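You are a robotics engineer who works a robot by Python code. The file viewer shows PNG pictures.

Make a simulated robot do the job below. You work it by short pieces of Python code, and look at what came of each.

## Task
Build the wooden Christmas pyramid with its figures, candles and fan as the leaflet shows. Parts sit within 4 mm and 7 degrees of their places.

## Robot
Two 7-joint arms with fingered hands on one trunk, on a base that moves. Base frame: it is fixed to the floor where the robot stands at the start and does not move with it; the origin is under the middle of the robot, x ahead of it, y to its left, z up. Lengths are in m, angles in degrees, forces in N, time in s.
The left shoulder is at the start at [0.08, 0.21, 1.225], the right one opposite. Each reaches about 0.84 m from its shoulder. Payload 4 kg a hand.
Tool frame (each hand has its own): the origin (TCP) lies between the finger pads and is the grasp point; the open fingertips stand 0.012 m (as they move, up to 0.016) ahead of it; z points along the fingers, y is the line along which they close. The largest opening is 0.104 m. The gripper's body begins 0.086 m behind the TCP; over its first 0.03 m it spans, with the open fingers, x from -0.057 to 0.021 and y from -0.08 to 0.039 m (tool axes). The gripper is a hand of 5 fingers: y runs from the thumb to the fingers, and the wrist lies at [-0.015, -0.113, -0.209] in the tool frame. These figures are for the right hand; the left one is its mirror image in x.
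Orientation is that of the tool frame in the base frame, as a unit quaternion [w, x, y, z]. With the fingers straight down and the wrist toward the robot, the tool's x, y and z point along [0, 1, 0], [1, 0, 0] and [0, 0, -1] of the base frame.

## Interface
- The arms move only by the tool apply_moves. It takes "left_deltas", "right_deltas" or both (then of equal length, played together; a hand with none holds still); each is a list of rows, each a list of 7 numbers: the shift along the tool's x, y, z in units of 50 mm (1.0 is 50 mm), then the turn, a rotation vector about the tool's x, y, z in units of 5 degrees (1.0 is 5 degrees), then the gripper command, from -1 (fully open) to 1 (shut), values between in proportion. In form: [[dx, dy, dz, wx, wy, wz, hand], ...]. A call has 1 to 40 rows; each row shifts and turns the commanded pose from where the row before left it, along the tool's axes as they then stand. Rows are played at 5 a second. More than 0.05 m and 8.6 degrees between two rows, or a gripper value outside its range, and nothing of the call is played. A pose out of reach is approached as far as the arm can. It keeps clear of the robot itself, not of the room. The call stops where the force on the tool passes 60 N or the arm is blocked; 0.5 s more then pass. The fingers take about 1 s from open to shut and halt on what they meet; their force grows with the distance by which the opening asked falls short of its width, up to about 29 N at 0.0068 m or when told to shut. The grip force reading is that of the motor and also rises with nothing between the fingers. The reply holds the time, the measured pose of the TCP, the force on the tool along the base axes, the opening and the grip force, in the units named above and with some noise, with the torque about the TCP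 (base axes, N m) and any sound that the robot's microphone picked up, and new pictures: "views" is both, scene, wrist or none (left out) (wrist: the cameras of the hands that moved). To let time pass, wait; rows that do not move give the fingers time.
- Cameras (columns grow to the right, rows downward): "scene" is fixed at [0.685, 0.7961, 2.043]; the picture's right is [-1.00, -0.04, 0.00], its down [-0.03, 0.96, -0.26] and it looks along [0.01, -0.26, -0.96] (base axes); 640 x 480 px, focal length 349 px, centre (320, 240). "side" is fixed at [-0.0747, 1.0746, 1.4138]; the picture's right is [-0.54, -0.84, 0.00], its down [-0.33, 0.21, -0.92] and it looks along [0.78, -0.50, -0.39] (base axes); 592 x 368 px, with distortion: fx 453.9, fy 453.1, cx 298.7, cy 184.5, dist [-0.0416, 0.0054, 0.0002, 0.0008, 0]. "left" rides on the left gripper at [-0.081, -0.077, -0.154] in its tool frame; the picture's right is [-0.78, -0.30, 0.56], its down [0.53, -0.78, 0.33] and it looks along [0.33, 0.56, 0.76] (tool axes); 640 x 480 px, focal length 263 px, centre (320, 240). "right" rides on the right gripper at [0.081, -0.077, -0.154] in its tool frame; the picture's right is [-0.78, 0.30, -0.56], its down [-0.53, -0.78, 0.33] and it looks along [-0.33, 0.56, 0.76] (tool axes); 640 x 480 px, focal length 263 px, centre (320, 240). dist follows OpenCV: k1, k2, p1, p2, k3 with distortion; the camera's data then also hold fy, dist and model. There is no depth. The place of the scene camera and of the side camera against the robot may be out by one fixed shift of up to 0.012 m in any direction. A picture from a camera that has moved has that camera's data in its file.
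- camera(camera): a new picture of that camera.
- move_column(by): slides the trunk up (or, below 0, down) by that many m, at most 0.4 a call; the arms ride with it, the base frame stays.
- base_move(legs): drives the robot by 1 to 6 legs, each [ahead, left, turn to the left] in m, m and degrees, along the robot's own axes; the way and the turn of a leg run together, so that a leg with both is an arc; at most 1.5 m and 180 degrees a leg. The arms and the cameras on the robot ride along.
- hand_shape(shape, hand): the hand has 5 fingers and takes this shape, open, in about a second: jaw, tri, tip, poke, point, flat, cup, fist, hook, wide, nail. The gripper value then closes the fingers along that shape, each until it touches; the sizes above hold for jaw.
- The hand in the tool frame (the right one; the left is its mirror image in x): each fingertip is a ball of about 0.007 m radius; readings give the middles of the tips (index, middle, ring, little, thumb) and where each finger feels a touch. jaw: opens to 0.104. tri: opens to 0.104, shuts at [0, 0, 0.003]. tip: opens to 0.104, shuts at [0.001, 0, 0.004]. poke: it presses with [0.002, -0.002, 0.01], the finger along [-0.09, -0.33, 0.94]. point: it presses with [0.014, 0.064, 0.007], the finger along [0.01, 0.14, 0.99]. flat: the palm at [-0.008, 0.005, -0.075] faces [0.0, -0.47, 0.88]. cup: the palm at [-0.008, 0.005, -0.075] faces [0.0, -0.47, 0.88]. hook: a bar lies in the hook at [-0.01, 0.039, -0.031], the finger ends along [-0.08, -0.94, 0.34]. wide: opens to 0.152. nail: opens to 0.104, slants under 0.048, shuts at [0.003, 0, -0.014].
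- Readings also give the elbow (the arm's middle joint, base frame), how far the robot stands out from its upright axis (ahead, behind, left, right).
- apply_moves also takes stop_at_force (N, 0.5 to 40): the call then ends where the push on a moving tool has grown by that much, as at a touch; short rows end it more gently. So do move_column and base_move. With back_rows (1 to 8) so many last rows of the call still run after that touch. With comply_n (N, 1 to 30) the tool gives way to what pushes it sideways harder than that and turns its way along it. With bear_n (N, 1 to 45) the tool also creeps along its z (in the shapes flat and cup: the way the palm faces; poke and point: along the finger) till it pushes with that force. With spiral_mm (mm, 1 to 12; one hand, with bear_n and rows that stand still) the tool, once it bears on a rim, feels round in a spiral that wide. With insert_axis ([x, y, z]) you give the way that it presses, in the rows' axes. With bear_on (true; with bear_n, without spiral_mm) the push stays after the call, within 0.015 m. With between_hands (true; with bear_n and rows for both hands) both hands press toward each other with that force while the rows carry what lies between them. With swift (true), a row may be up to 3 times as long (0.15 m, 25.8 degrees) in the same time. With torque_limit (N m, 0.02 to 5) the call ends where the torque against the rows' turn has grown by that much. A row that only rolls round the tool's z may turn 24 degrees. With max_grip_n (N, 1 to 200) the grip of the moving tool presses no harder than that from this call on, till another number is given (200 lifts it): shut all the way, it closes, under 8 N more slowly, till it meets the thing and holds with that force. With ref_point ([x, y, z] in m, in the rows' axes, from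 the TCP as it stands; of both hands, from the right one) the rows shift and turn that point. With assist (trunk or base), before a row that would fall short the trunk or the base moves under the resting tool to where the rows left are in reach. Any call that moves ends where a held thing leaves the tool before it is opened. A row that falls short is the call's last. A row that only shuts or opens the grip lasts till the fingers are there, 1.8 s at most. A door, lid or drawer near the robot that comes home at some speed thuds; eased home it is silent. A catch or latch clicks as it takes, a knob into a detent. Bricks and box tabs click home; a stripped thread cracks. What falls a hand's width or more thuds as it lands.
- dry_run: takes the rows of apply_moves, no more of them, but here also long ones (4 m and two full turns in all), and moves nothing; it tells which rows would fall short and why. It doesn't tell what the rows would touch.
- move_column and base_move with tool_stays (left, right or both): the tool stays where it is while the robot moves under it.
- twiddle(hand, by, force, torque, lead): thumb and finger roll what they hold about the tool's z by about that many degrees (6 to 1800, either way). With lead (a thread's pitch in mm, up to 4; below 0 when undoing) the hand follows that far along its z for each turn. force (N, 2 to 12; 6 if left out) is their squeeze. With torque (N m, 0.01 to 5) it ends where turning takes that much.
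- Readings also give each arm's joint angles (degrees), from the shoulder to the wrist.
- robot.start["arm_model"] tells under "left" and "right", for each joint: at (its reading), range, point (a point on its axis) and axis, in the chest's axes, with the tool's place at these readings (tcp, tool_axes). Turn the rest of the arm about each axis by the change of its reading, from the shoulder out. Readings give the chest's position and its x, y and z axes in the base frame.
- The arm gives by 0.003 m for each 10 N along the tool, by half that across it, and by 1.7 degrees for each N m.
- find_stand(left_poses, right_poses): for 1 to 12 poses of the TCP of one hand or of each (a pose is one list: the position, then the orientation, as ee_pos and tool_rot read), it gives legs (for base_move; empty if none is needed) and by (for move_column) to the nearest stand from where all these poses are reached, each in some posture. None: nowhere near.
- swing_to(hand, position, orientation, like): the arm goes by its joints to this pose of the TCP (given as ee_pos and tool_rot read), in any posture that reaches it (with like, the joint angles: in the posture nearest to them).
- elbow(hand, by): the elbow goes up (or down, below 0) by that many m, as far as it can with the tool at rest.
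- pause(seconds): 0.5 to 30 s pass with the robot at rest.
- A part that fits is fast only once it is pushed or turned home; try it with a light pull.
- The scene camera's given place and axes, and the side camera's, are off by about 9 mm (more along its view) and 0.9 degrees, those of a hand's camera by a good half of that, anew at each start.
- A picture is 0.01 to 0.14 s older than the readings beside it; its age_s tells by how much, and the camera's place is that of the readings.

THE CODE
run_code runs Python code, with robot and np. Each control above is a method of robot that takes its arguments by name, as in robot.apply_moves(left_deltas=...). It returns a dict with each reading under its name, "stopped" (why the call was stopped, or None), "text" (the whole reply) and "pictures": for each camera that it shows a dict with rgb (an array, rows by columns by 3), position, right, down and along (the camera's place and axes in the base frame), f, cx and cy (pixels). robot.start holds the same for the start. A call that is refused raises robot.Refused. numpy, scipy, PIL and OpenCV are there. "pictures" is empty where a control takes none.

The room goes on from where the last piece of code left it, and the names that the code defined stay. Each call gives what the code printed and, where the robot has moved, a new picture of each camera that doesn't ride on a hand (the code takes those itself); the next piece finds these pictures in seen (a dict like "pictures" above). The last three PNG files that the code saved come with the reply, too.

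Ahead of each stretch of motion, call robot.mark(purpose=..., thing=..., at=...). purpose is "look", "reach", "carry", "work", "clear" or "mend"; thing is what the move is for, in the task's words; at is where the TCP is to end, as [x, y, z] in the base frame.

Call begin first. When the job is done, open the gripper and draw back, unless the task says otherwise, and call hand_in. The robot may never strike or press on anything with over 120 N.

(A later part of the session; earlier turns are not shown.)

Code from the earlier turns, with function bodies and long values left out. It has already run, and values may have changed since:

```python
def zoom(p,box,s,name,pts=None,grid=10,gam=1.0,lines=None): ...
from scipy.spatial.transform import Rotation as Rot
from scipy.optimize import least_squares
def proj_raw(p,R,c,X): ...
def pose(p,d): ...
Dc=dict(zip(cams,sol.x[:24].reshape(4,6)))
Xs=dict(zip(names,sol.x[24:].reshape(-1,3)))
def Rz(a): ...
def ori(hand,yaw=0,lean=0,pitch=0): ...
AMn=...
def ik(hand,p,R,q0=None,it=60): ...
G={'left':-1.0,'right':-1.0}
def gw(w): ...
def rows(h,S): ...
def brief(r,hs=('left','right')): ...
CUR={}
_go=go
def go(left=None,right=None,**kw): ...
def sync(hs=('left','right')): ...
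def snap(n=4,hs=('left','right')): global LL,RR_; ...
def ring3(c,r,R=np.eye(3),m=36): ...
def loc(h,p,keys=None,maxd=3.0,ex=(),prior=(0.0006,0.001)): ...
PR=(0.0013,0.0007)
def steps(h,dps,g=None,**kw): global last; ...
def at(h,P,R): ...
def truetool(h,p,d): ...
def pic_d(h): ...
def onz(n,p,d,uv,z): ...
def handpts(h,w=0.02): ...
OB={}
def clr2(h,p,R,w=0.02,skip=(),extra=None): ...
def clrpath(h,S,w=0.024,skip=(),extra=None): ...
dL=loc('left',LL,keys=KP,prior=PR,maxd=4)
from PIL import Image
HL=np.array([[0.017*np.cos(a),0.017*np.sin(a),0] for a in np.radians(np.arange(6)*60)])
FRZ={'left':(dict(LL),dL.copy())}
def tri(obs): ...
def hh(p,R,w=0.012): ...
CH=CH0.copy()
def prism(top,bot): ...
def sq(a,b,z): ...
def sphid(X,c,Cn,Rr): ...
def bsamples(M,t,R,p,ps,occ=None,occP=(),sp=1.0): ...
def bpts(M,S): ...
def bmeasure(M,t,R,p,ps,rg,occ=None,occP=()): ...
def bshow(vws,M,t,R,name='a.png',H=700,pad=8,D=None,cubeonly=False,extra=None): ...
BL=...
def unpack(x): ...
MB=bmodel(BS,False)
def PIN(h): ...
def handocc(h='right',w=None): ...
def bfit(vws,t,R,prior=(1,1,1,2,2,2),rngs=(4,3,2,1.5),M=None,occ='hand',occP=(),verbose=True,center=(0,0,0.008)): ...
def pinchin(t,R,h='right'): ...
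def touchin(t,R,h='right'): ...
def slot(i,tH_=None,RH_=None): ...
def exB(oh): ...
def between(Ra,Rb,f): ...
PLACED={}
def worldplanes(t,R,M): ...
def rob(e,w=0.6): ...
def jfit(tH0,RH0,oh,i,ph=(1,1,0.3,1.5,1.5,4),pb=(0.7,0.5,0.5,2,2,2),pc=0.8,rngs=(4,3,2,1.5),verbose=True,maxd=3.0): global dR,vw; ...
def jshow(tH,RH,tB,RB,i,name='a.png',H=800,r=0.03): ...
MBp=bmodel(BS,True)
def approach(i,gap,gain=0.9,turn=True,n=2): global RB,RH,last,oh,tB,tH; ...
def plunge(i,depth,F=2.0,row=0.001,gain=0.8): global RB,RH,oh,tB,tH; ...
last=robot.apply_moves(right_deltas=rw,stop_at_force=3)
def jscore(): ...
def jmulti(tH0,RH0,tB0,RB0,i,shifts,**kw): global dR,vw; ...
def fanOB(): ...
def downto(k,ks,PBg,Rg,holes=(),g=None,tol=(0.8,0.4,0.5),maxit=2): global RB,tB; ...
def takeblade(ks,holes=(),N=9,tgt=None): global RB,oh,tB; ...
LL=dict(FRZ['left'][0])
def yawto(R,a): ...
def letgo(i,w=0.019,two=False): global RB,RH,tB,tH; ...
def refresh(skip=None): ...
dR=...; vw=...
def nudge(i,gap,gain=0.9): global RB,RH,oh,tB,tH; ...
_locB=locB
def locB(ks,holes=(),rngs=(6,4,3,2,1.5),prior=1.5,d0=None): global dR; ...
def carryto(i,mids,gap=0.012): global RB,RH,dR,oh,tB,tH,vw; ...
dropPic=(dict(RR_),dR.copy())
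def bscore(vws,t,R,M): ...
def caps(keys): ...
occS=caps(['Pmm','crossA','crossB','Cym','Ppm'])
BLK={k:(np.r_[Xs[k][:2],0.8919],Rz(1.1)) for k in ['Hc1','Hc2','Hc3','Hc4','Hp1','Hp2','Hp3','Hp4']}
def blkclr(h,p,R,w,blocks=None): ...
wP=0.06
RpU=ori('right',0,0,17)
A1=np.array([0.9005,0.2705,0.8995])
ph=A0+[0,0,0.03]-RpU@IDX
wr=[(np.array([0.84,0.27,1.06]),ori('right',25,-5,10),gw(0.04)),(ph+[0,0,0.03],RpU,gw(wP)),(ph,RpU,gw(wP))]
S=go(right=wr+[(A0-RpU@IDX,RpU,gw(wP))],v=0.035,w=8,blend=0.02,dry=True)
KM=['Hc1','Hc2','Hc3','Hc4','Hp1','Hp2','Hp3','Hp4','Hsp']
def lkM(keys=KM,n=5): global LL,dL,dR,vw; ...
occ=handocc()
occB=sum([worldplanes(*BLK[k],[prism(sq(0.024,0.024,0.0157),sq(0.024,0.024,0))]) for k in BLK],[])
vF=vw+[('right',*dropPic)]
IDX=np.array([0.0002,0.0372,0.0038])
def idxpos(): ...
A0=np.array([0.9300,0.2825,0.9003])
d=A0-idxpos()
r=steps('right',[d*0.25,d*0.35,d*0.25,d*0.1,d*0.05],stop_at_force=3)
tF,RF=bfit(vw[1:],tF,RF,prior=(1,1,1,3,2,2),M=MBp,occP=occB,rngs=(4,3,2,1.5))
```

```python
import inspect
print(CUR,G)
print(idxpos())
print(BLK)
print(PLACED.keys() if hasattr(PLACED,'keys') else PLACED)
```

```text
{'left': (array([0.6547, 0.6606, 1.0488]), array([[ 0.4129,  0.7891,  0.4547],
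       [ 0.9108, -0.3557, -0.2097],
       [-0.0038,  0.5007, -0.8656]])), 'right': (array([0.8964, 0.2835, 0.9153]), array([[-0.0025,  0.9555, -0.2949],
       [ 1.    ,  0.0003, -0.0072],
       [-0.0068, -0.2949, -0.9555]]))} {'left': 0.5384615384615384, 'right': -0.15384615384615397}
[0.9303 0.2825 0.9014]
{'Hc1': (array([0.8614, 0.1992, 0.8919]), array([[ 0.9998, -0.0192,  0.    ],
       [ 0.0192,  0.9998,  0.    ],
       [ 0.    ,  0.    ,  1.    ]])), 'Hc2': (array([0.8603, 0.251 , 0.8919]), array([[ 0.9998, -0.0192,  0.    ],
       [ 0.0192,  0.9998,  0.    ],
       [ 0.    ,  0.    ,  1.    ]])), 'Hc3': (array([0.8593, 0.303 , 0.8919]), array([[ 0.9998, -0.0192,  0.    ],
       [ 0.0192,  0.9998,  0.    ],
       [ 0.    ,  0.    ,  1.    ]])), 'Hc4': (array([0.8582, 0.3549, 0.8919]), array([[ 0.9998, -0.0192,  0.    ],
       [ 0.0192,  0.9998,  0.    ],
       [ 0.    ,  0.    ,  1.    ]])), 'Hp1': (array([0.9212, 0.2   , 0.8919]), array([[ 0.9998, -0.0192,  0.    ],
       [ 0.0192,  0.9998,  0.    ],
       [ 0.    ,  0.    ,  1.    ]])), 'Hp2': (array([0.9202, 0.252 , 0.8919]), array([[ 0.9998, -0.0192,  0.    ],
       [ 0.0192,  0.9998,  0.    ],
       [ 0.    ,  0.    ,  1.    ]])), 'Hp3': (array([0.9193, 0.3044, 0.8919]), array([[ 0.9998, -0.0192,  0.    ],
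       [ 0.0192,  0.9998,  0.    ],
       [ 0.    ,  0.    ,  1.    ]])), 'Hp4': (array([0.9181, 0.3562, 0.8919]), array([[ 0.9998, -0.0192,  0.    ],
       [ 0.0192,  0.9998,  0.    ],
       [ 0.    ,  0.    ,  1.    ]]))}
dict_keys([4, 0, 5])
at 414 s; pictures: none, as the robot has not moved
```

```python
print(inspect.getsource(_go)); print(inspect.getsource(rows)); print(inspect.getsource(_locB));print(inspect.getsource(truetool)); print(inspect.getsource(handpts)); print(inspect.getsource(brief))
import dis
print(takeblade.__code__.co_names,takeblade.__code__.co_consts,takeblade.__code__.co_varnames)
lkM()
t_,R_=bfit(vw[1:],tF,RF,M=MBp,occP=occB)
bshow(vw[1:],MBp,t_,R_,pad=60)
Image.fromarray(RR_['rgb']).resize((1280,960)).save('b.png')
print(idxpos(),dR)
```

```text
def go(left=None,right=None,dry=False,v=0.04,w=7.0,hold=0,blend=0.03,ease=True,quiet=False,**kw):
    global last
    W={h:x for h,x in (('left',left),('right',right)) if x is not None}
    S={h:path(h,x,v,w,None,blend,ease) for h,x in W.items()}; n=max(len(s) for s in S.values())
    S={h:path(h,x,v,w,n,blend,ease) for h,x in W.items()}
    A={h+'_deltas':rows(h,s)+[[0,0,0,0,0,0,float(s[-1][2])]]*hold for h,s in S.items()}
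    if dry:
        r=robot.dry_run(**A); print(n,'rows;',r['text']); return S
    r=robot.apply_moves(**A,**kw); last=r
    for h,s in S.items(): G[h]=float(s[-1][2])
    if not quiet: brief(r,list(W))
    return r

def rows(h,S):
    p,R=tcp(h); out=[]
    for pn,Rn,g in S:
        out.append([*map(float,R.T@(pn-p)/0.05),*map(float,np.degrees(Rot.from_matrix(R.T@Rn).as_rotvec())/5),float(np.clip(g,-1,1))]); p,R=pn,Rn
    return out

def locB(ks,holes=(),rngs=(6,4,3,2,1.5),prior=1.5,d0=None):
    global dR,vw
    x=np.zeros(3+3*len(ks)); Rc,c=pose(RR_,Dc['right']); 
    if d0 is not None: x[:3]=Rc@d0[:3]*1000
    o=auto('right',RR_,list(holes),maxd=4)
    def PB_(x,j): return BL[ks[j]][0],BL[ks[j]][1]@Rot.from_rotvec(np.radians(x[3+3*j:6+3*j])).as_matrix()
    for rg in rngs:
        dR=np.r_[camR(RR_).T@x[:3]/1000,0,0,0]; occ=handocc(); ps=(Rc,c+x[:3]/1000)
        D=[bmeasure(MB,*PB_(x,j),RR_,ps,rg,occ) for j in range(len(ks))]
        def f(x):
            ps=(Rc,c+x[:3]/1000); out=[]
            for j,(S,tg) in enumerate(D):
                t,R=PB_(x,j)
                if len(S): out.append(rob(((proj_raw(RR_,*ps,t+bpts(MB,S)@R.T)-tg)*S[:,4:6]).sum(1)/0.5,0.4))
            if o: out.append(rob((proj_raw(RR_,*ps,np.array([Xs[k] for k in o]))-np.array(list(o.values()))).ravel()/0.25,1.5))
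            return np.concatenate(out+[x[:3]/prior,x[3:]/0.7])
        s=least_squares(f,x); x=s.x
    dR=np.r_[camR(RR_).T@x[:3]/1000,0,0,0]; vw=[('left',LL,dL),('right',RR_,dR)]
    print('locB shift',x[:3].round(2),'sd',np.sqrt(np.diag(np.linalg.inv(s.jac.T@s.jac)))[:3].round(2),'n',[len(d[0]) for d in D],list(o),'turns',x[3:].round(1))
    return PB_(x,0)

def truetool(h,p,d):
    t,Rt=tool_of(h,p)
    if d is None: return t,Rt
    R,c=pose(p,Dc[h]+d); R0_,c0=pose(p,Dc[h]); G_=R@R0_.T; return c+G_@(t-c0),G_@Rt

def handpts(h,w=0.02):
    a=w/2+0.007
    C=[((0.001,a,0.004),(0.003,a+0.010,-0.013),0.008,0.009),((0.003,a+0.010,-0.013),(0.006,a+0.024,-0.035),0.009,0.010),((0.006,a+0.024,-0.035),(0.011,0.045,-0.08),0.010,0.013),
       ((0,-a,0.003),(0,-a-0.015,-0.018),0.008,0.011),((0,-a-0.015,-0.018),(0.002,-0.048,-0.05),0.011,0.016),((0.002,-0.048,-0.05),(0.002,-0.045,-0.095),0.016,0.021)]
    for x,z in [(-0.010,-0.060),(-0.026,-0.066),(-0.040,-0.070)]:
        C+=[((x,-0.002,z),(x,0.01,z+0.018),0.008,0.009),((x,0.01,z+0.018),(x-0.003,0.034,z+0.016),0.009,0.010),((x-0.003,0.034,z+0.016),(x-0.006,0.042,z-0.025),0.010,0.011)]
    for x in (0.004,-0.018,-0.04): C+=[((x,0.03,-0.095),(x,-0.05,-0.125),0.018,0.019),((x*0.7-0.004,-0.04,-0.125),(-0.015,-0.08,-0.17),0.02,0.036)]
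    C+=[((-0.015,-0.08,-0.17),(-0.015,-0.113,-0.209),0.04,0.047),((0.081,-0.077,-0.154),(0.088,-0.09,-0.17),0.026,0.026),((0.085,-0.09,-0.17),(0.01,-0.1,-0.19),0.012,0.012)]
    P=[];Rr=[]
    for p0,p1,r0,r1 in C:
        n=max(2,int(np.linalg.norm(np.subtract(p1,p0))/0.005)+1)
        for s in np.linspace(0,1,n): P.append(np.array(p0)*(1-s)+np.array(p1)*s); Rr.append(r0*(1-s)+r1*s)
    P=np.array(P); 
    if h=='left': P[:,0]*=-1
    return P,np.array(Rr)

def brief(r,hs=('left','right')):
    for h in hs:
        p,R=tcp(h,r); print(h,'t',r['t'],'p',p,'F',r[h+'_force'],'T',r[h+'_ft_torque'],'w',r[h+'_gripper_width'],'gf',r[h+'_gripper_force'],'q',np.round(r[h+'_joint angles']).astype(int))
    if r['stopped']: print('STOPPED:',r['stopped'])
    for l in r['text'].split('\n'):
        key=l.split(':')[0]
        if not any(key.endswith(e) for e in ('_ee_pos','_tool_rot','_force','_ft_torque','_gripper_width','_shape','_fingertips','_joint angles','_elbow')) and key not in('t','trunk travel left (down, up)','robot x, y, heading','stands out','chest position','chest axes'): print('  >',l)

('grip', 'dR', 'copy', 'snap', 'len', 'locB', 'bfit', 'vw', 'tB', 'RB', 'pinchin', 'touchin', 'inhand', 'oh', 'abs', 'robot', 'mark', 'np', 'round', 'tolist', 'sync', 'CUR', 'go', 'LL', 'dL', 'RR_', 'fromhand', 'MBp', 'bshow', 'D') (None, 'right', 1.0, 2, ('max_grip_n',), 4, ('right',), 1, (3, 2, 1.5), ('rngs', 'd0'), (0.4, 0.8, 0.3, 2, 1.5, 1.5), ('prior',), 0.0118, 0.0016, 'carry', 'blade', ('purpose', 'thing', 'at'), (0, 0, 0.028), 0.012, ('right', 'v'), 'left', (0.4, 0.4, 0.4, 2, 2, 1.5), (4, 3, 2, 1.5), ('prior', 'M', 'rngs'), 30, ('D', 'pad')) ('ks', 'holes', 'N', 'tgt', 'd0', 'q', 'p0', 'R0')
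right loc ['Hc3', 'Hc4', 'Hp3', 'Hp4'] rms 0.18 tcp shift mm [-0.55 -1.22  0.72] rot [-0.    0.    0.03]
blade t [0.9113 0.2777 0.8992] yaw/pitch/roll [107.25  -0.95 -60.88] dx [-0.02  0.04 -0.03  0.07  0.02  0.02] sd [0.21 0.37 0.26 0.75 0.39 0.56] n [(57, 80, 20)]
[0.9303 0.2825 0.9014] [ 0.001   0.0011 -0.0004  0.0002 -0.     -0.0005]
at 414 s; pictures: a.png, b.png
```

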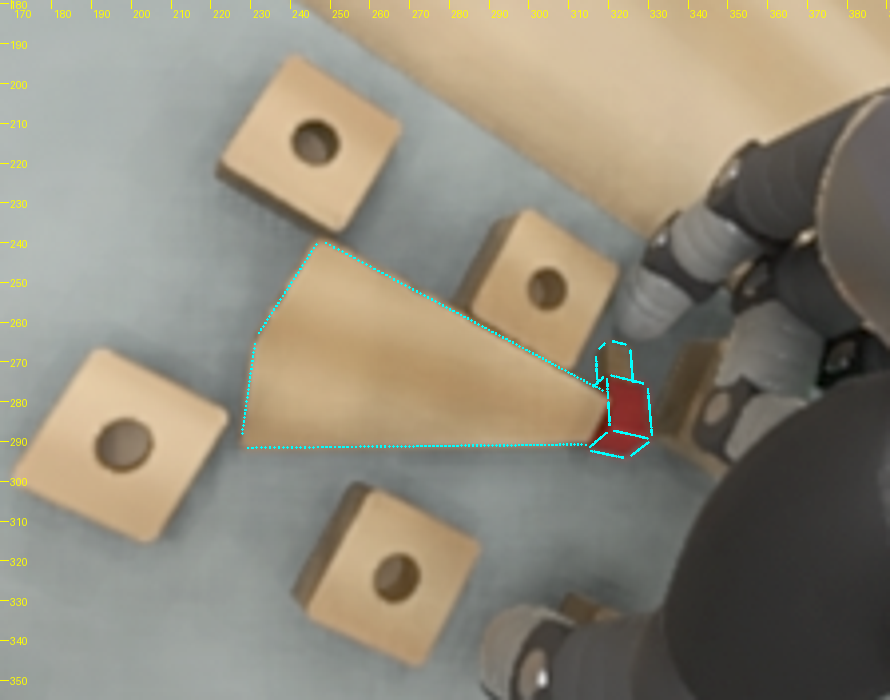

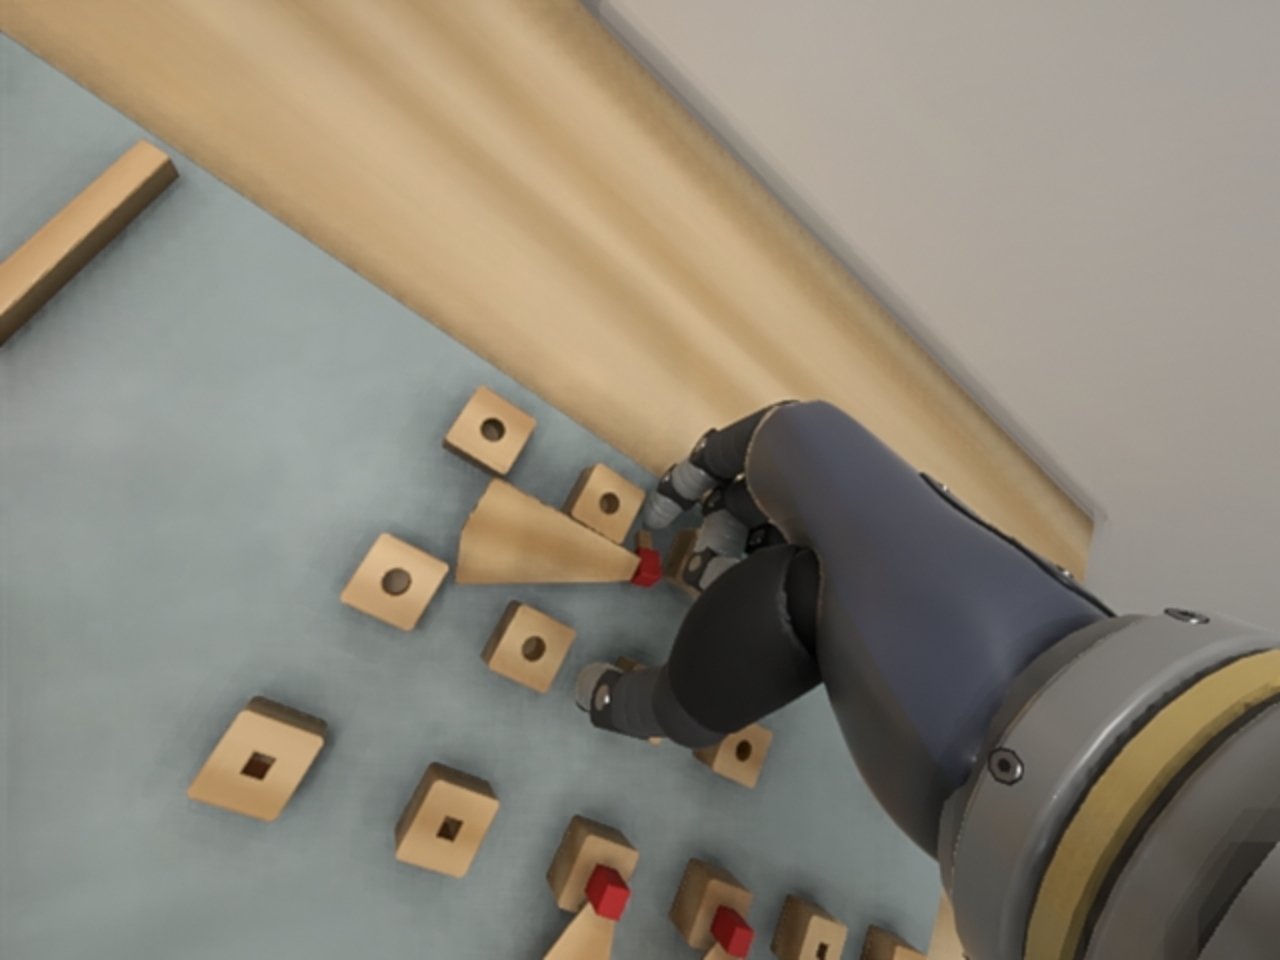

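```python
tF,RF=t_,R_
def ballpath(pts,step=0.0025):
    b=idxpos(); out=[]
    for q in pts:
        q=np.array(q); n=max(1,int(np.ceil(np.linalg.norm(q-b)/step))); out+=[(q-b)/n]*n; b=q
    return out
pts=[(0.9271,0.2824,0.8997),(0.9195,0.2765,0.8997),(0.911,0.2733,0.8997)]
pt,Rt=truetool('right',*pic_d('right')); b0=idxpos()
for q in pts+[(0.900,0.2725,0.8997)]: print(blkclr('right',pt+np.array(q)-b0,Rt,0.06))
dps=ballpath(pts); print(len(dps))
robot.mark(purpose='mend',thing='fallen blade',at=(CUR['right'][0]+np.sum(dps,0)).round(4).tolist())
r=steps('right',dps,stop_at_force=3); print(r['right_touch'])
lkM(); print(idxpos())
zoom(RR_,(170,180,400,360),5,'a.png',gam=0.8)
```

```text
(np.float64(0.4), 'Hp3', [0.002, 0.04, -0.002], np.float64(-0.3))
(np.float64(5.2), 'Hp3', [0.002, 0.044, -0.007], np.float64(-0.3))
(np.float64(2.3), 'Hp2', [0.001, 0.037, 0.004], np.float64(-0.3))
(np.float64(2.3), 'Hp2', [0.002, 0.044, -0.007], np.float64(-0.3))
10
right t 416.5 p [0.8756 0.2723 0.9159] F [0.3, -0.1, -0.2] T [-0.02, -0.01, -0.02] w 0.0579 gf 0.2 q [  5  45 -42  52  19 -72  28]
  > right joints allow a turn about the tool's z of: [60.0, -70.0]
Traceback (most recent call last):
  File "code265", line 12, in <module>
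    r=steps('right',dps,stop_at_force=3); print(r['right_touch'])
                                                ~^^^^^^^^^^^^^^^
KeyError: 'right_touch'
at 416 s; pictures: scene, side
```

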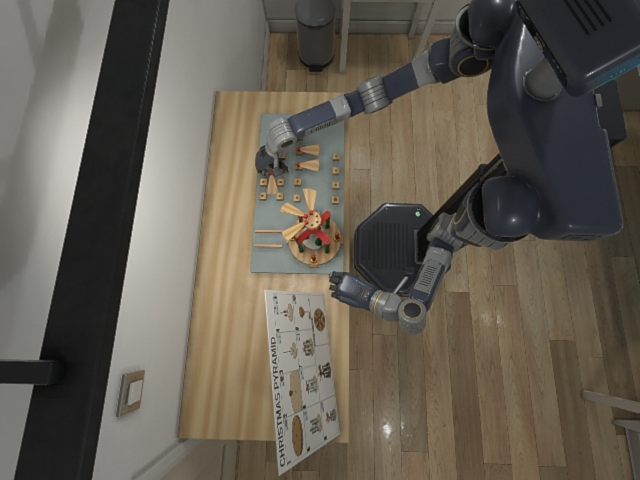

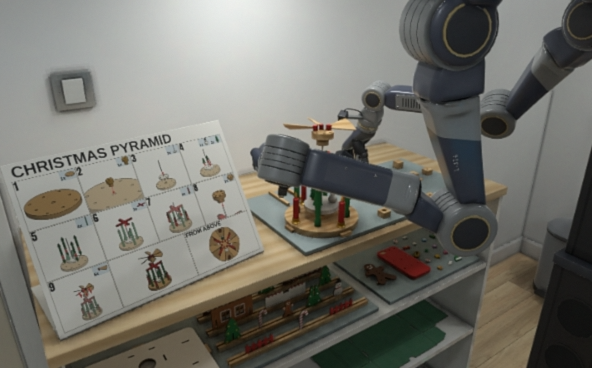

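```python
lkM(); print(idxpos())
zoom(RR_,(150,150,400,360),5,'a.png',gam=0.8)
```

```text
right loc ['Hc3', 'Hc4', 'Hp3', 'Hp4'] rms 0.25 tcp shift mm [ 1.02  0.21 -1.19] rot [-0.   -0.    0.02]
[0.911  0.2727 0.9001]
at 416 s; pictures: a.png
```

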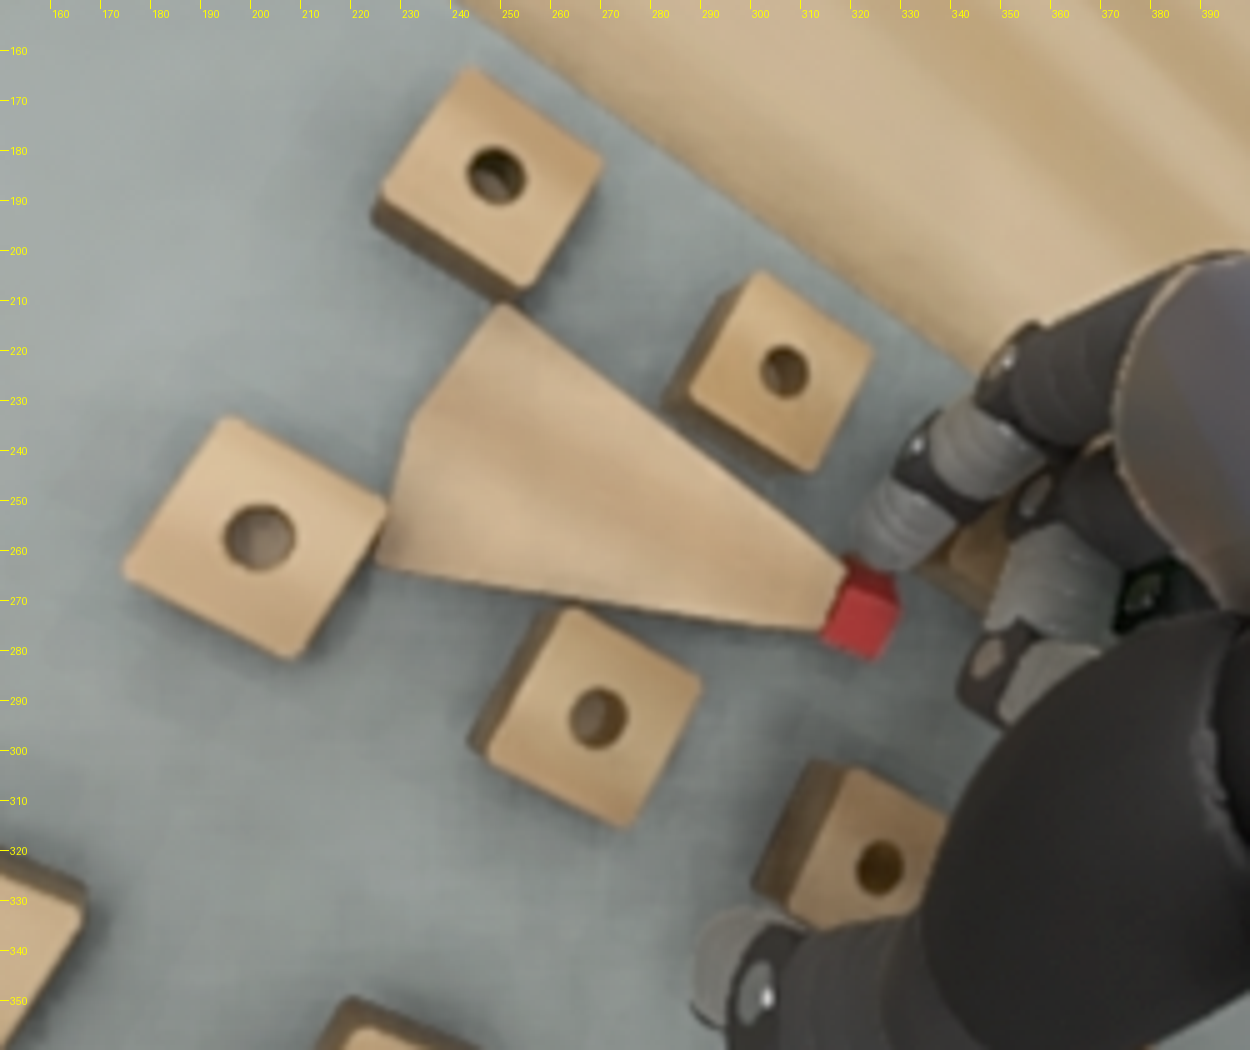

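```python
def Reul(y,p,r): return Rot.from_euler('ZYX',[y,p,r],degrees=True).as_matrix()
def lowpts(t,R):
    V=np.vstack([m[0] for m in MBp]); W=t+V@R.T; o=np.argsort(W[:,2])[:6]; return [(V[i].round(4).tolist(),round((W[i,2]-0.8919)*1000,1)) for i in o]
res=[]
for y in (88,96):
  for p,r in ((14,-27),(10,-35)):
    R0=Reul(y,p,r)
    # cube top centre seen at px (321.5,274)
    for z in (0.914,):
        ctop=onz('right',RR_,dR,(321.5,274),z); t0=ctop-R0@[0,0,0.0125]
        t_,R_=bfit(vw[1:],t0,R0,prior=(3,3,3,8,8,8),rngs=(7,5,4,3,2,1.5),M=MBp,occP=occB); s=bscore(vw[1:],t_,R_,MBp); res.append((s,t_,R_)); print(round(s))
s,tF,RF=max(res,key=lambda x:x[0]); tF,RF=bfit(vw[1:],tF,RF,prior=(2,2,2,4,4,4),rngs=(3,2,1.5),M=MBp,occP=occB); print(lowpts(tF,RF))
bshow(vw[1:],MBp,tF,RF,pad=30,D=bfit.D,H=900)
```

```text
blade t [0.8971 0.274  0.9019] yaw/pitch/roll [ 96.95  11.62 -30.44] dx [-0.48  0.2  -1.67 -5.42 -6.28  6.52] sd [0.1  0.22 0.75 1.32 1.15 0.4 ] n [(54, 86, 2)]
126
blade t [0.8972 0.274  0.9019] yaw/pitch/roll [ 96.98  11.55 -30.67] dx [-0.87  1.04 -1.59  2.64 -3.48  8.25] sd [0.13 0.31 0.72 1.32 1.13 0.49] n [(54, 87, 2)]
127
blade t [0.8971 0.274  0.9019] yaw/pitch/roll [ 96.97  11.59 -30.5 ] dx [-0.82  0.49 -1.64 -3.71 -2.57 -0.33] sd [0.11 0.25 0.75 1.3  1.16 0.43] n [(54, 86, 2)]
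126
blade t [0.8972 0.274  0.9019] yaw/pitch/roll [ 97.    11.47 -30.72] dx [-1.22  1.32 -1.52  4.1   0.7   1.62] sd [0.14 0.34 0.71 1.31 1.14 0.52] n [(54, 87, 2)]
127
blade t [0.8972 0.2739 0.9015] yaw/pitch/roll [ 97.07  10.95 -30.41] dx [-0.03  0.13 -0.29  0.29 -0.48 -0.21] sd [0.12 0.28 0.69 1.28 1.15 0.47] n [(53, 87, 2)]
[([0.0027, 0.0027, -0.01], np.float64(-0.7)), ([-0.0027, 0.0027, -0.01], np.float64(0.3)), ([0.0694, 0.0197, 0.0166], np.float64(0.7)), ([0.0735, 0.0006, 0.0066], np.float64(1.0)), ([0.0027, -0.0027, -0.01], np.float64(2.0)), ([0.0694, -0.0186, -0.0033], np.float64(2.9))]
at 416 s; pictures: a.png
```

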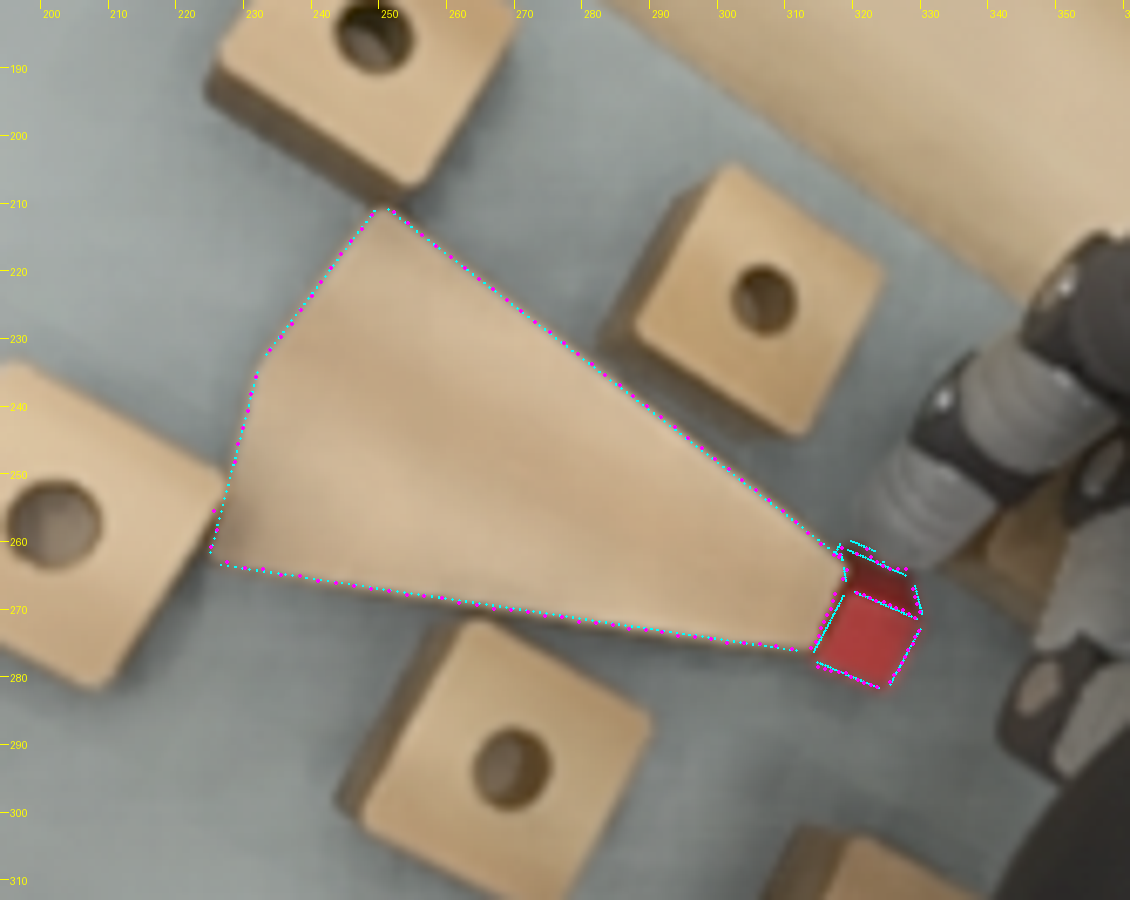

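```python
tF,RF=bfit(vw[1:],tF+[0,0,0.0004],RF,prior=(2,2,0.3,3,3,3),rngs=(2,1.5),M=MBp,occP=occB); print(lowpts(tF,RF))
print('tray blade',BL['k3'][0],Rot.from_matrix(BL['k3'][1]).as_euler('ZYX',degrees=True),BL['k4'][0])
def Rrel(lean,pitch=-1): return Rz(90).T@ori('right',0,lean,pitch)
PBg=np.array([0.003,0.0002,0.0093])
print(list(OB))
for lean in (-35,-31,-27,-22,-17,-12,-5):
    Rg=RF@Rrel(lean); pg=at('right',tF+RF@PBg,Rg)
    ts,Rs=slot(1); R1=Rs@Rrel(lean); p1=at('right',ts+Rs@PBg,R1)
    print(lean,'tool z',Rg[:,2].round(2),[blkclr('right',pg,Rg,w) for w in (0.01,0.018)],clr2('right',pg,Rg,0.018),'| slot1',clr2('right',p1,R1,0.012,('hub',)),round(hh(p1,R1),3))
```

```text
blade t [0.8972 0.274  0.9019] yaw/pitch/roll [ 97.    11.42 -30.54] dx [ 0.11  0.07 -0.03 -0.11  0.44  0.18] sd [0.1  0.15 0.28 1.21 0.74 0.33] n [(54, 88, 2)]
[([0.0027, 0.0027, -0.01], np.float64(-0.4)), ([0.0694, 0.0197, 0.0166], np.float64(0.4)), ([-0.0027, 0.0027, -0.01], np.float64(0.7)), ([0.0735, 0.0006, 0.0066], np.float64(0.7)), ([0.0027, -0.0027, -0.01], np.float64(2.3)), ([0.0694, -0.0186, -0.0033], np.float64(2.7))]
tray blade [0.8011 0.179  0.9079] [-178.9    2.6    0. ] [0.8    0.239  0.9079]
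['rod', 'Ppp', 'Pmp', 'treeA', 'treeB', 'snow', 'leaflet', 'Ppm', 'Pmm', 'crossA', 'crossB', 'Cym', 'Cxp', 'Cyp', 'Cxm', 'hub', 'bl4-1', 'bl4+0', 'bl4+1', 'bl0-1', 'bl0+0', 'bl0+1', 'bl5-1', 'bl5+0', 'bl5+1']
-35 tool z [ 0.51 -0.64 -0.57] [(np.float64(-10.7), 'Hc3', [0.001, -0.033, -0.027], np.float64(-12.8)), (np.float64(-11.3), 'Hc3', [0.001, -0.036, -0.027], np.float64(-12.8))] (np.float64(-0.01736488941937784), 'Cym') | slot1 (np.float64(-0.003063627151273082), 'bl0+1') 0.027
-31 tool z [ 0.53 -0.59 -0.61] [(np.float64(-9.1), 'Hc3', [0.001, -0.033, -0.027], np.float64(-1.6)), (np.float64(-9.5), 'Hc3', [0.001, -0.036, -0.027], np.float64(-1.6))] (np.float64(-0.024021010755708), 'Cym') | slot1 (np.float64(-0.0030151218466693396), 'bl0+1') 0.038
-27 tool z [ 0.54 -0.53 -0.65] [(np.float64(-7.2), 'Hc3', [0.001, -0.033, -0.027], np.float64(3.3)), (np.float64(-7.5), 'Hc3', [0.001, -0.036, -0.027], np.float64(1.3))] (np.float64(-0.02621679821994885), 'Cym') | slot1 (np.float64(-0.0029691902377093123), 'bl0+1') 0.049
-22 tool z [ 0.55 -0.46 -0.7 ] [(np.float64(-4.7), 'Hc3', [0.001, -0.033, -0.027], np.float64(3.3)), (np.float64(-4.9), 'Hc3', [0.001, -0.036, -0.027], np.float64(1.3))] (np.float64(-0.018653945498280228), 'Cym') | slot1 (np.float64(-0.0029156316859129255), 'bl0+1') 0.062
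-17 tool z [ 0.55 -0.38 -0.74] [(np.float64(-2.2), 'Hc3', [0.001, -0.033, -0.027], np.float64(3.4)), (np.float64(-2.4), 'Hc3', [0.001, -0.036, -0.027], np.float64(1.3))] (np.float64(-0.007894899633289522), 'Cym') | slot1 (np.float64(-0.0028666119006932923), 'bl0+1') 0.075
-12 tool z [ 0.55 -0.3  -0.78] [(np.float64(0.3), 'Hc3', [0.001, -0.033, -0.027], np.float64(3.4)), (np.float64(0.2), 'Hc3', [0.001, -0.036, -0.027], np.float64(1.3))] (np.float64(0.003938921269363539), 'Cym') | slot1 (np.float64(-0.0028223720545250373), 'bl0+1') 0.089
-5 tool z [ 0.55 -0.19 -0.81] [(np.float64(3.3), 'Hc2', [0.0, -0.024, -0.014], np.float64(3.4)), (np.float64(2.2), 'Hc2', [0.0, -0.031, -0.018], np.float64(1.4))] (np.float64(0.021789644090791673), 'Cym') | slot1 (np.float64(-0.0029189172442901958), 'bl0+1') 0.107
at 416 s; pictures: none, as the robot has not moved
```

```python
print(AMn['right']['rng'].T); print(HL)
q0=np.array(last['right_joint angles'],float)
for lean in (-8,-4,0,4,8,12):
    Rg=RF@Rrel(lean); pg=at('right',tF+RF@PBg,Rg)
    print(lean,'tool z',Rg[:,2].round(2),[blkclr('right',pg,Rg,w) for w in (0.01,0.018)],clr2('right',pg,Rg,0.018))
    for i in (1,3,2):
        ts,Rs=slot(i); R1=Rs@Rrel(lean); p1=at('right',ts+Rs@PBg,R1)
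        print('    slot',i,clr2('right',p1,R1,0.012,('hub',)),round(hh(p1,R1),3))
```

```text
[[-107.  -66. -147.    2. -164. -115. -172.]
 [ 107.  124.  147.  147.  164.  115.  172.]]
[[ 0.017   0.      0.    ]
 [ 0.0085  0.0147  0.    ]
 [-0.0085  0.0147  0.    ]
 [-0.017   0.      0.    ]
 [-0.0085 -0.0147  0.    ]
 [ 0.0085 -0.0147  0.    ]]
-8 tool z [ 0.55 -0.24 -0.8 ] [(np.float64(2.3), 'Hc3', [0.001, -0.033, -0.027], np.float64(3.4)), (np.float64(2.2), 'Hc3', [0.001, -0.036, -0.027], np.float64(1.3))] (np.float64(0.013971604332350018), 'Cym')
    slot 1 (np.float64(-0.0028304055380456543), 'bl0+1') 0.099
    slot 3 (np.float64(-0.0037238420450024633), 'bl4-1') 0.125
    slot 2 (np.float64(0.01570630728119954), 'bl4-1') 0.106
-4 tool z [ 0.55 -0.17 -0.82] [(np.float64(3.0), 'Hc2', [0.0, -0.024, -0.014], np.float64(3.4)), (np.float64(1.9), 'Hc2', [0.0, -0.031, -0.018], np.float64(1.4))] (np.float64(0.024448543015889217), 'Cym')
    slot 1 (np.float64(-0.002949894717262192), 'bl0+1') 0.109
    slot 3 (np.float64(-0.0037993115566932467), 'bl4-1') 0.124
    slot 2 (np.float64(0.015696561918270305), 'bl4-1') 0.108
0 tool z [ 0.54 -0.1  -0.84] [(np.float64(2.0), 'Hc2', [0.0, -0.024, -0.014], np.float64(3.4)), (np.float64(0.6), 'Hc2', [0.0, -0.031, -0.018], np.float64(1.4))] (np.float64(0.03579442658831911), 'Cym')
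    slot 1 (np.float64(-0.0030813524731739157), 'bl0+1') 0.116
    slot 3 (np.float64(-0.003959067667959839), 'bl4-1') 0.123
    slot 2 (np.float64(0.015486063725338424), 'bl4-1') 0.11
4 tool z [ 0.53 -0.04 -0.85] [(np.float64(0.9), 'Hc2', [0.0, -0.027, -0.018], np.float64(3.4)), (np.float64(-0.7), 'Hc2', [0.0, -0.031, -0.018], np.float64(1.4))] (np.float64(0.04779244889115792), 'Cym')
    slot 1 (np.float64(-0.00322518650077833), 'bl0+1') 0.119
    slot 3 (np.float64(-0.004132211789820182), 'bl4-1') 0.123
    slot 2 (np.float64(0.015191299531736443), 'bl4-1') 0.113
8 tool z [ 0.52  0.03 -0.85] [(np.float64(-0.2), 'Hc2', [0.0, -0.027, -0.018], np.float64(3.5)), (np.float64(-1.9), 'Hc2', [0.0, -0.031, -0.018], np.float64(1.4))] (np.float64(0.060064770933949053), 'Cym')
    slot 1 (np.float64(-0.0033817545813912622), 'bl0+1') 0.12
    slot 3 (np.float64(-0.004318355868681439), 'bl4-1') 0.121
    slot 2 (np.float64(0.014892689367206781), 'bl4-1') 0.115
12 tool z [ 0.5   0.1  -0.86] [(np.float64(-1.3), 'Hc2', [0.0, -0.027, -0.018], np.float64(3.5)), (np.float64(-3.1), 'Hc2', [0.0, -0.031, -0.018], np.float64(1.4))] (np.float64(0.07234605489270685), 'Cym')
    slot 1 (np.float64(-0.003551354478177211), 'bl0+1') 0.12
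    slot 3 (np.float64(-0.004517023909408455), 'bl4-1') 0.12
    slot 2 (np.float64(0.014441353986169457), 'bl4-1') 0.117
at 416 s; pictures: none, as the robot has not moved
```

```python
BLK2=dict(BLK)
print(BL.keys())
for k,(t_,R_) in BL.items(): BLK2['B'+k]=(np.r_[t_[:2],0.8919],Rz(1.1))
def blkclr2(p,R,w):
    P,Rr=handpts('right',w); Q=p+P@R.T; out={}
    for k,(t,Rb) in BLK2.items():
        q=(Q-t)@Rb-[0,0,0.00785]; out[k]=(np.linalg.norm(np.maximum(np.abs(q)-[0.012,0.012,0.00785],0),axis=1)-Rr).min()
    k=min(out,key=out.get); return round(float(out[k])*1000,1),k,round(float((Q[:,2]-Rr).min()-0.8919)*1000,1)
def bcloud():
    P=[[x,y,z] for x in np.linspace(-0.0049,0.0049,5) for y in np.linspace(-0.0048,0.0048,5) for z in np.linspace(0,0.0125,6)]
    P+=[[x,y,z] for x in (-0.0027,0.0027) for y in (-0.0027,0.0027) for z in np.linspace(-0.01,0,5)]
    V=MB[1][0] if len(MB)>1 else None
    for x in np.arange(0.005,0.072,0.002):
        hw=0.9*(0.004+0.215*(x-0.005))*1.12
        for s in np.linspace(-1,1,9): P.append([x,s*hw,0.0075+s*0.52*hw])
    return np.array(P)
BC=bcloud()
def bladeclr(p,R,w,t,Rb):
    P,Rr=handpts('right',w); Q=p+P@R.T; W=t+BC@Rb.T; return round(float((np.linalg.norm(Q[:,None]-W[None],axis=2)-Rr[:,None]).min())*1000,1)
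LN=-4; Rg=RF@Rrel(LN); pg=at('right',tF+RF@PBg,Rg); q0=np.array(last['right_joint angles'],float)
q,e,m,_=ik('right',pg-CH,Rg,q0); print('pick',q.round(),e,m)
ts,Rs=slot(1); R1=Rs@Rrel(LN); p1=at('right',ts+Rs@PBg,R1); q,e,m,_=ik('right',p1-CH,R1,q); print('slot1',q.round(),e,m)
sync(); p0,R0=CUR['right']; pt,Rt=truetool('right',*pic_d('right')); off=p0-pt
ph=pg+RF[:,2]*0.016+off
wp=[(p0+[0.002,0.003,0.008],R0,gw(0.06)),(p0+[0.006,0.004,0.017],between(R0,Rg,0.35),gw(0.045)),(ph,Rg,gw(0.02))]
S=go(right=wp,v=0.012,w=4,blend=0.006,dry=True)['right']
for s in S:
    w=(1-s[2])/2*0.104; print(s[0].round(4),round(w,3),blkclr2(s[0]-off,s[1],w),bladeclr(s[0]-off,s[1],w,tF,RF),bladeclr(s[0]-off,s[1],w,*BL['k4']),[round(float(clr2('right',s[0],s[1],w)[0]),3)])
for f in (0.75,0.5,0.25,0): p=pg+RF[:,2]*0.016*f; print(f,blkclr2(p,Rg,0.018),bladeclr(p,Rg,0.018,tF,RF))
```

```text
dict_keys(['k1', 'k2', 'k3', 'k4', 'k5', 'k6'])
pick [ 15.  17. -51.  67. -56. -34.  64.] 1.972087792388776e-16 65.34812711608512
slot1 [ -29.   56.  -41.   77.    5. -104.   57.] 2.2583495725617922e-16 10.936068680895758
15 rows; every row is in reach
right fingertips at the last pose, as now bent (base frame): [[0.914, 0.288, 0.942], [0.852, 0.28, 0.965], [0.846, 0.266, 0.975], [0.843, 0.256, 0.982], [0.852, 0.273, 0.905]]
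[0.8768 0.2741 0.9206] 0.06 (3.4, 'Hp2', 4.8) 2.8 39.5 [0.064]
[0.8782 0.2755 0.9253] 0.058 (5.5, 'Hp2', 11.4) 5.8 42.3 [0.056]
[0.8791 0.2757 0.9273] 0.054 (7.8, 'Hp2', 15.8) 8.2 42.8 [0.046]
[0.88   0.2759 0.9292] 0.051 (10.7, 'Hp2', 20.1) 10.2 43.2 [0.036]
[0.8808 0.2761 0.9312] 0.048 (13.6, 'Hp3', 24.3) 12.1 43.6 [0.029]
[0.8815 0.2764 0.9326] 0.045 (15.7, 'Hc2', 27.7) 13.5 43.4 [0.025]
[0.8815 0.2768 0.9321] 0.042 (13.8, 'Hc2', 26.0) 13.4 42.0 [0.024]
[0.8814 0.2773 0.9313] 0.039 (11.9, 'Hc2', 23.7) 13.1 40.9 [0.024]
[0.8813 0.2777 0.9306] 0.036 (10.4, 'Hc2', 21.7) 12.7 40.2 [0.029]
[0.8812 0.2782 0.9299] 0.033 (9.1, 'Hc2', 19.8) 12.2 38.9 [0.034]
[0.8811 0.2786 0.9291] 0.03 (8.1, 'Hc2', 18.2) 11.7 37.0 [0.042]
[0.881  0.2791 0.9284] 0.027 (7.4, 'Hc2', 16.8) 11.1 34.7 [0.037]
[0.8809 0.2795 0.9277] 0.024 (7.0, 'Hc2', 15.7) 10.5 31.9 [0.031]
[0.8807 0.28   0.9269] 0.021 (6.8, 'Hc2', 14.7) 9.8 29.0 [0.028]
[0.8807 0.2802 0.9266] 0.02 (6.8, 'Hc2', 14.4) 9.5 27.6 [0.027]
0.75 (5.5, 'Hc2', 11.5) 6.1
0.5 (4.2, 'Hc2', 8.1) 4.2
0.25 (3.0, 'Hc2', 4.7) 3.2
0 (1.9, 'Hc2', 1.4) 3.1
at 416 s; pictures: scene, side
```

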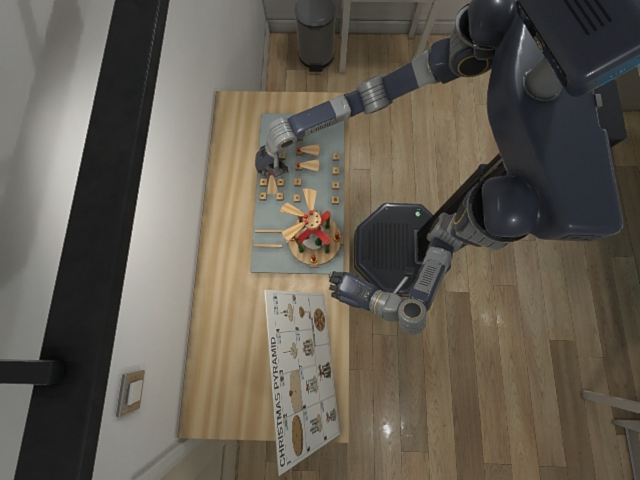

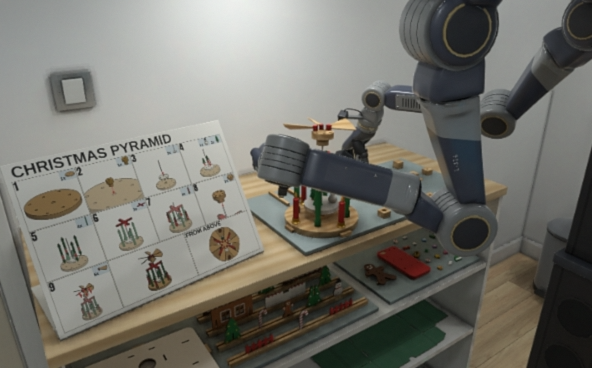

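```python
robot.mark(purpose='mend',thing='fallen blade',at=(pg+off).round(4).tolist())
r=go(right=wp,v=0.012,w=4,blend=0.006); sync()
lkM()
t_,R_=bfit(vw[1:],tF,RF,prior=(1,1,1,2,2,2),rngs=(5,4,3,2,1.5),M=MBp,occP=occB); print(lowpts(t_,R_)); pinchin(t_,R_)
bshow(vw[1:],MBp,t_,R_,pad=50,D=bfit.D,H=900)
```

```text
right t 420.0 p [0.8812 0.2822 0.9249] F [0.5, 0.5, 0.2] T [-0.01, -0.03, -0.02] w 0.0207 gf 0.1 q [ 19  16 -57  72 -53 -36  61]
  > right joints allow a turn about the tool's z of: [130.0, -70.0]
right loc ['Hc3', 'Hc4', 'Hp2', 'Hp3', 'Hp4'] rms 0.25 tcp shift mm [ 0.31 -0.82  0.73] rot [-0.01 -0.01  0.02]
blade t [0.8971 0.2737 0.9018] yaw/pitch/roll [ 94.29  13.13 -29.23] dx [ 0.11 -0.09 -0.11  1.89  2.8  -1.44] sd [0.38 0.34 0.68 0.57 1.03 0.49] n [(36, 54, 8)]
[([0.0735, 0.0006, 0.0066], np.float64(-1.5)), ([0.0694, 0.0197, 0.0166], np.float64(-1.2)), ([0.0027, 0.0027, -0.01], np.float64(-0.5)), ([0.0694, -0.0186, -0.0033], np.float64(0.1)), ([-0.0027, 0.0027, -0.01], np.float64(0.7)), ([0.0735, -0.0006, 0.0089], np.float64(1.0))]
pinch in blade (out, side, up) mm [ 2.93  0.85 25.95] pinch axis [ 0.016 -0.999  0.048]
at 420 s; pictures: scene, side, a.png
```

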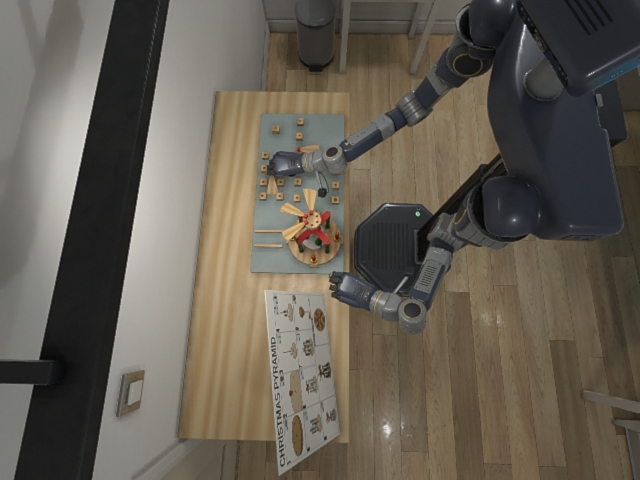

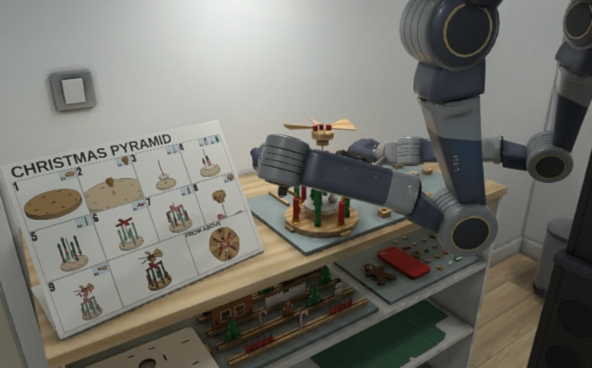

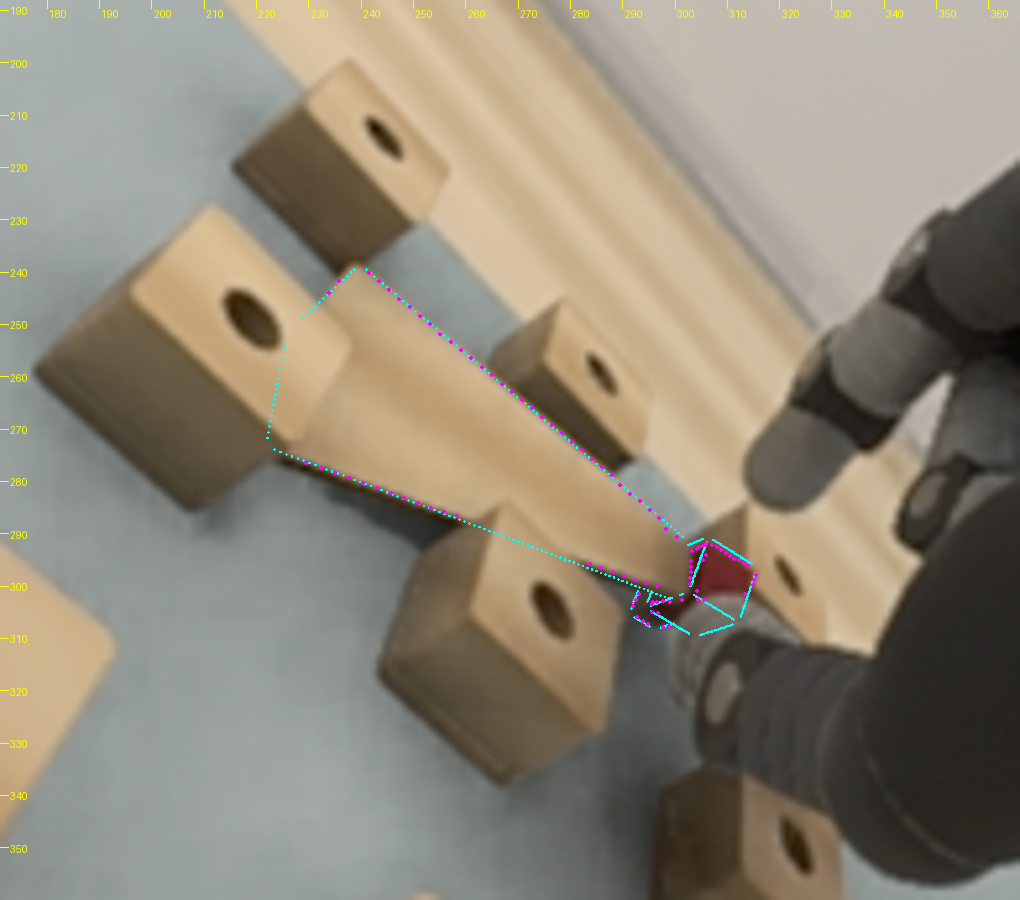

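```python
A3=np.array([[0.0027,0.0027,-0.01],[0.0735,0.0006,0.0066],[0.0694,0.0197,0.0166]])
nrm=np.cross(A3[1]-A3[0],A3[2]-A3[0]); nrm/=np.linalg.norm(nrm)
pit=-np.degrees(np.arcsin(nrm[0])); rol=np.degrees(np.arctan2(nrm[1],nrm[2])); z0=0.8919-A3[0]@nrm; print(pit,rol,z0)
def restfit(t,yaw,rngs=(4,3,2,1.5),occP=occB):
    x=np.array([t[0]*1000,t[1]*1000,yaw]); occ=handocc(); n,p,d=vw[1]; ps=pose(p,Dc[n]+d)
    P_=lambda x:(np.array([x[0]/1000,x[1]/1000,z0]),Reul(x[2],pit,rol))
    for rg in rngs:
        S,tg=bmeasure(MBp,*P_(x),p,ps,rg,occ,occP)
        def f(x):
            t,R=P_(x); e=((proj_raw(p,*ps,t+bpts(MBp,S)@R.T)-tg)*S[:,4:6]).sum(1)/0.4; return 0.6*np.sign(e)*np.sqrt(np.log1p(e*e))
        s=least_squares(f,x); x=s.x
    bfit.D=[(p,ps,S,tg)]; print(x.round(2),'sd',np.sqrt(np.diag(np.linalg.inv(s.jac.T@s.jac))).round(2),len(S),'cost',s.cost.round(1)); return P_(x)
for y in (94,97): t_,R_=restfit(tF,y); pinchin(t_,R_)
bshow(vw[1:],MBp,t_,R_,pad=20,D=bfit.D,H=900)
print(occB if len(str(occB))<600 else type(occB))
```

```text
12.2907830394696 -30.009330004271472 0.9022551513623409
[895.33 274.37  94.28] sd [0.29 0.2  0.32] 97 cost 15.1
pinch in blade (out, side, up) mm [ 2.54 -0.61 24.48] pinch axis [ 0.023 -0.999  0.034]
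[895.33 274.36  94.28] sd [0.29 0.2  0.32] 97 cost 15.0
pinch in blade (out, side, up) mm [ 2.55 -0.61 24.49] pinch axis [ 0.023 -0.999  0.034]
<class 'list'>
at 420 s; pictures: a.png
```

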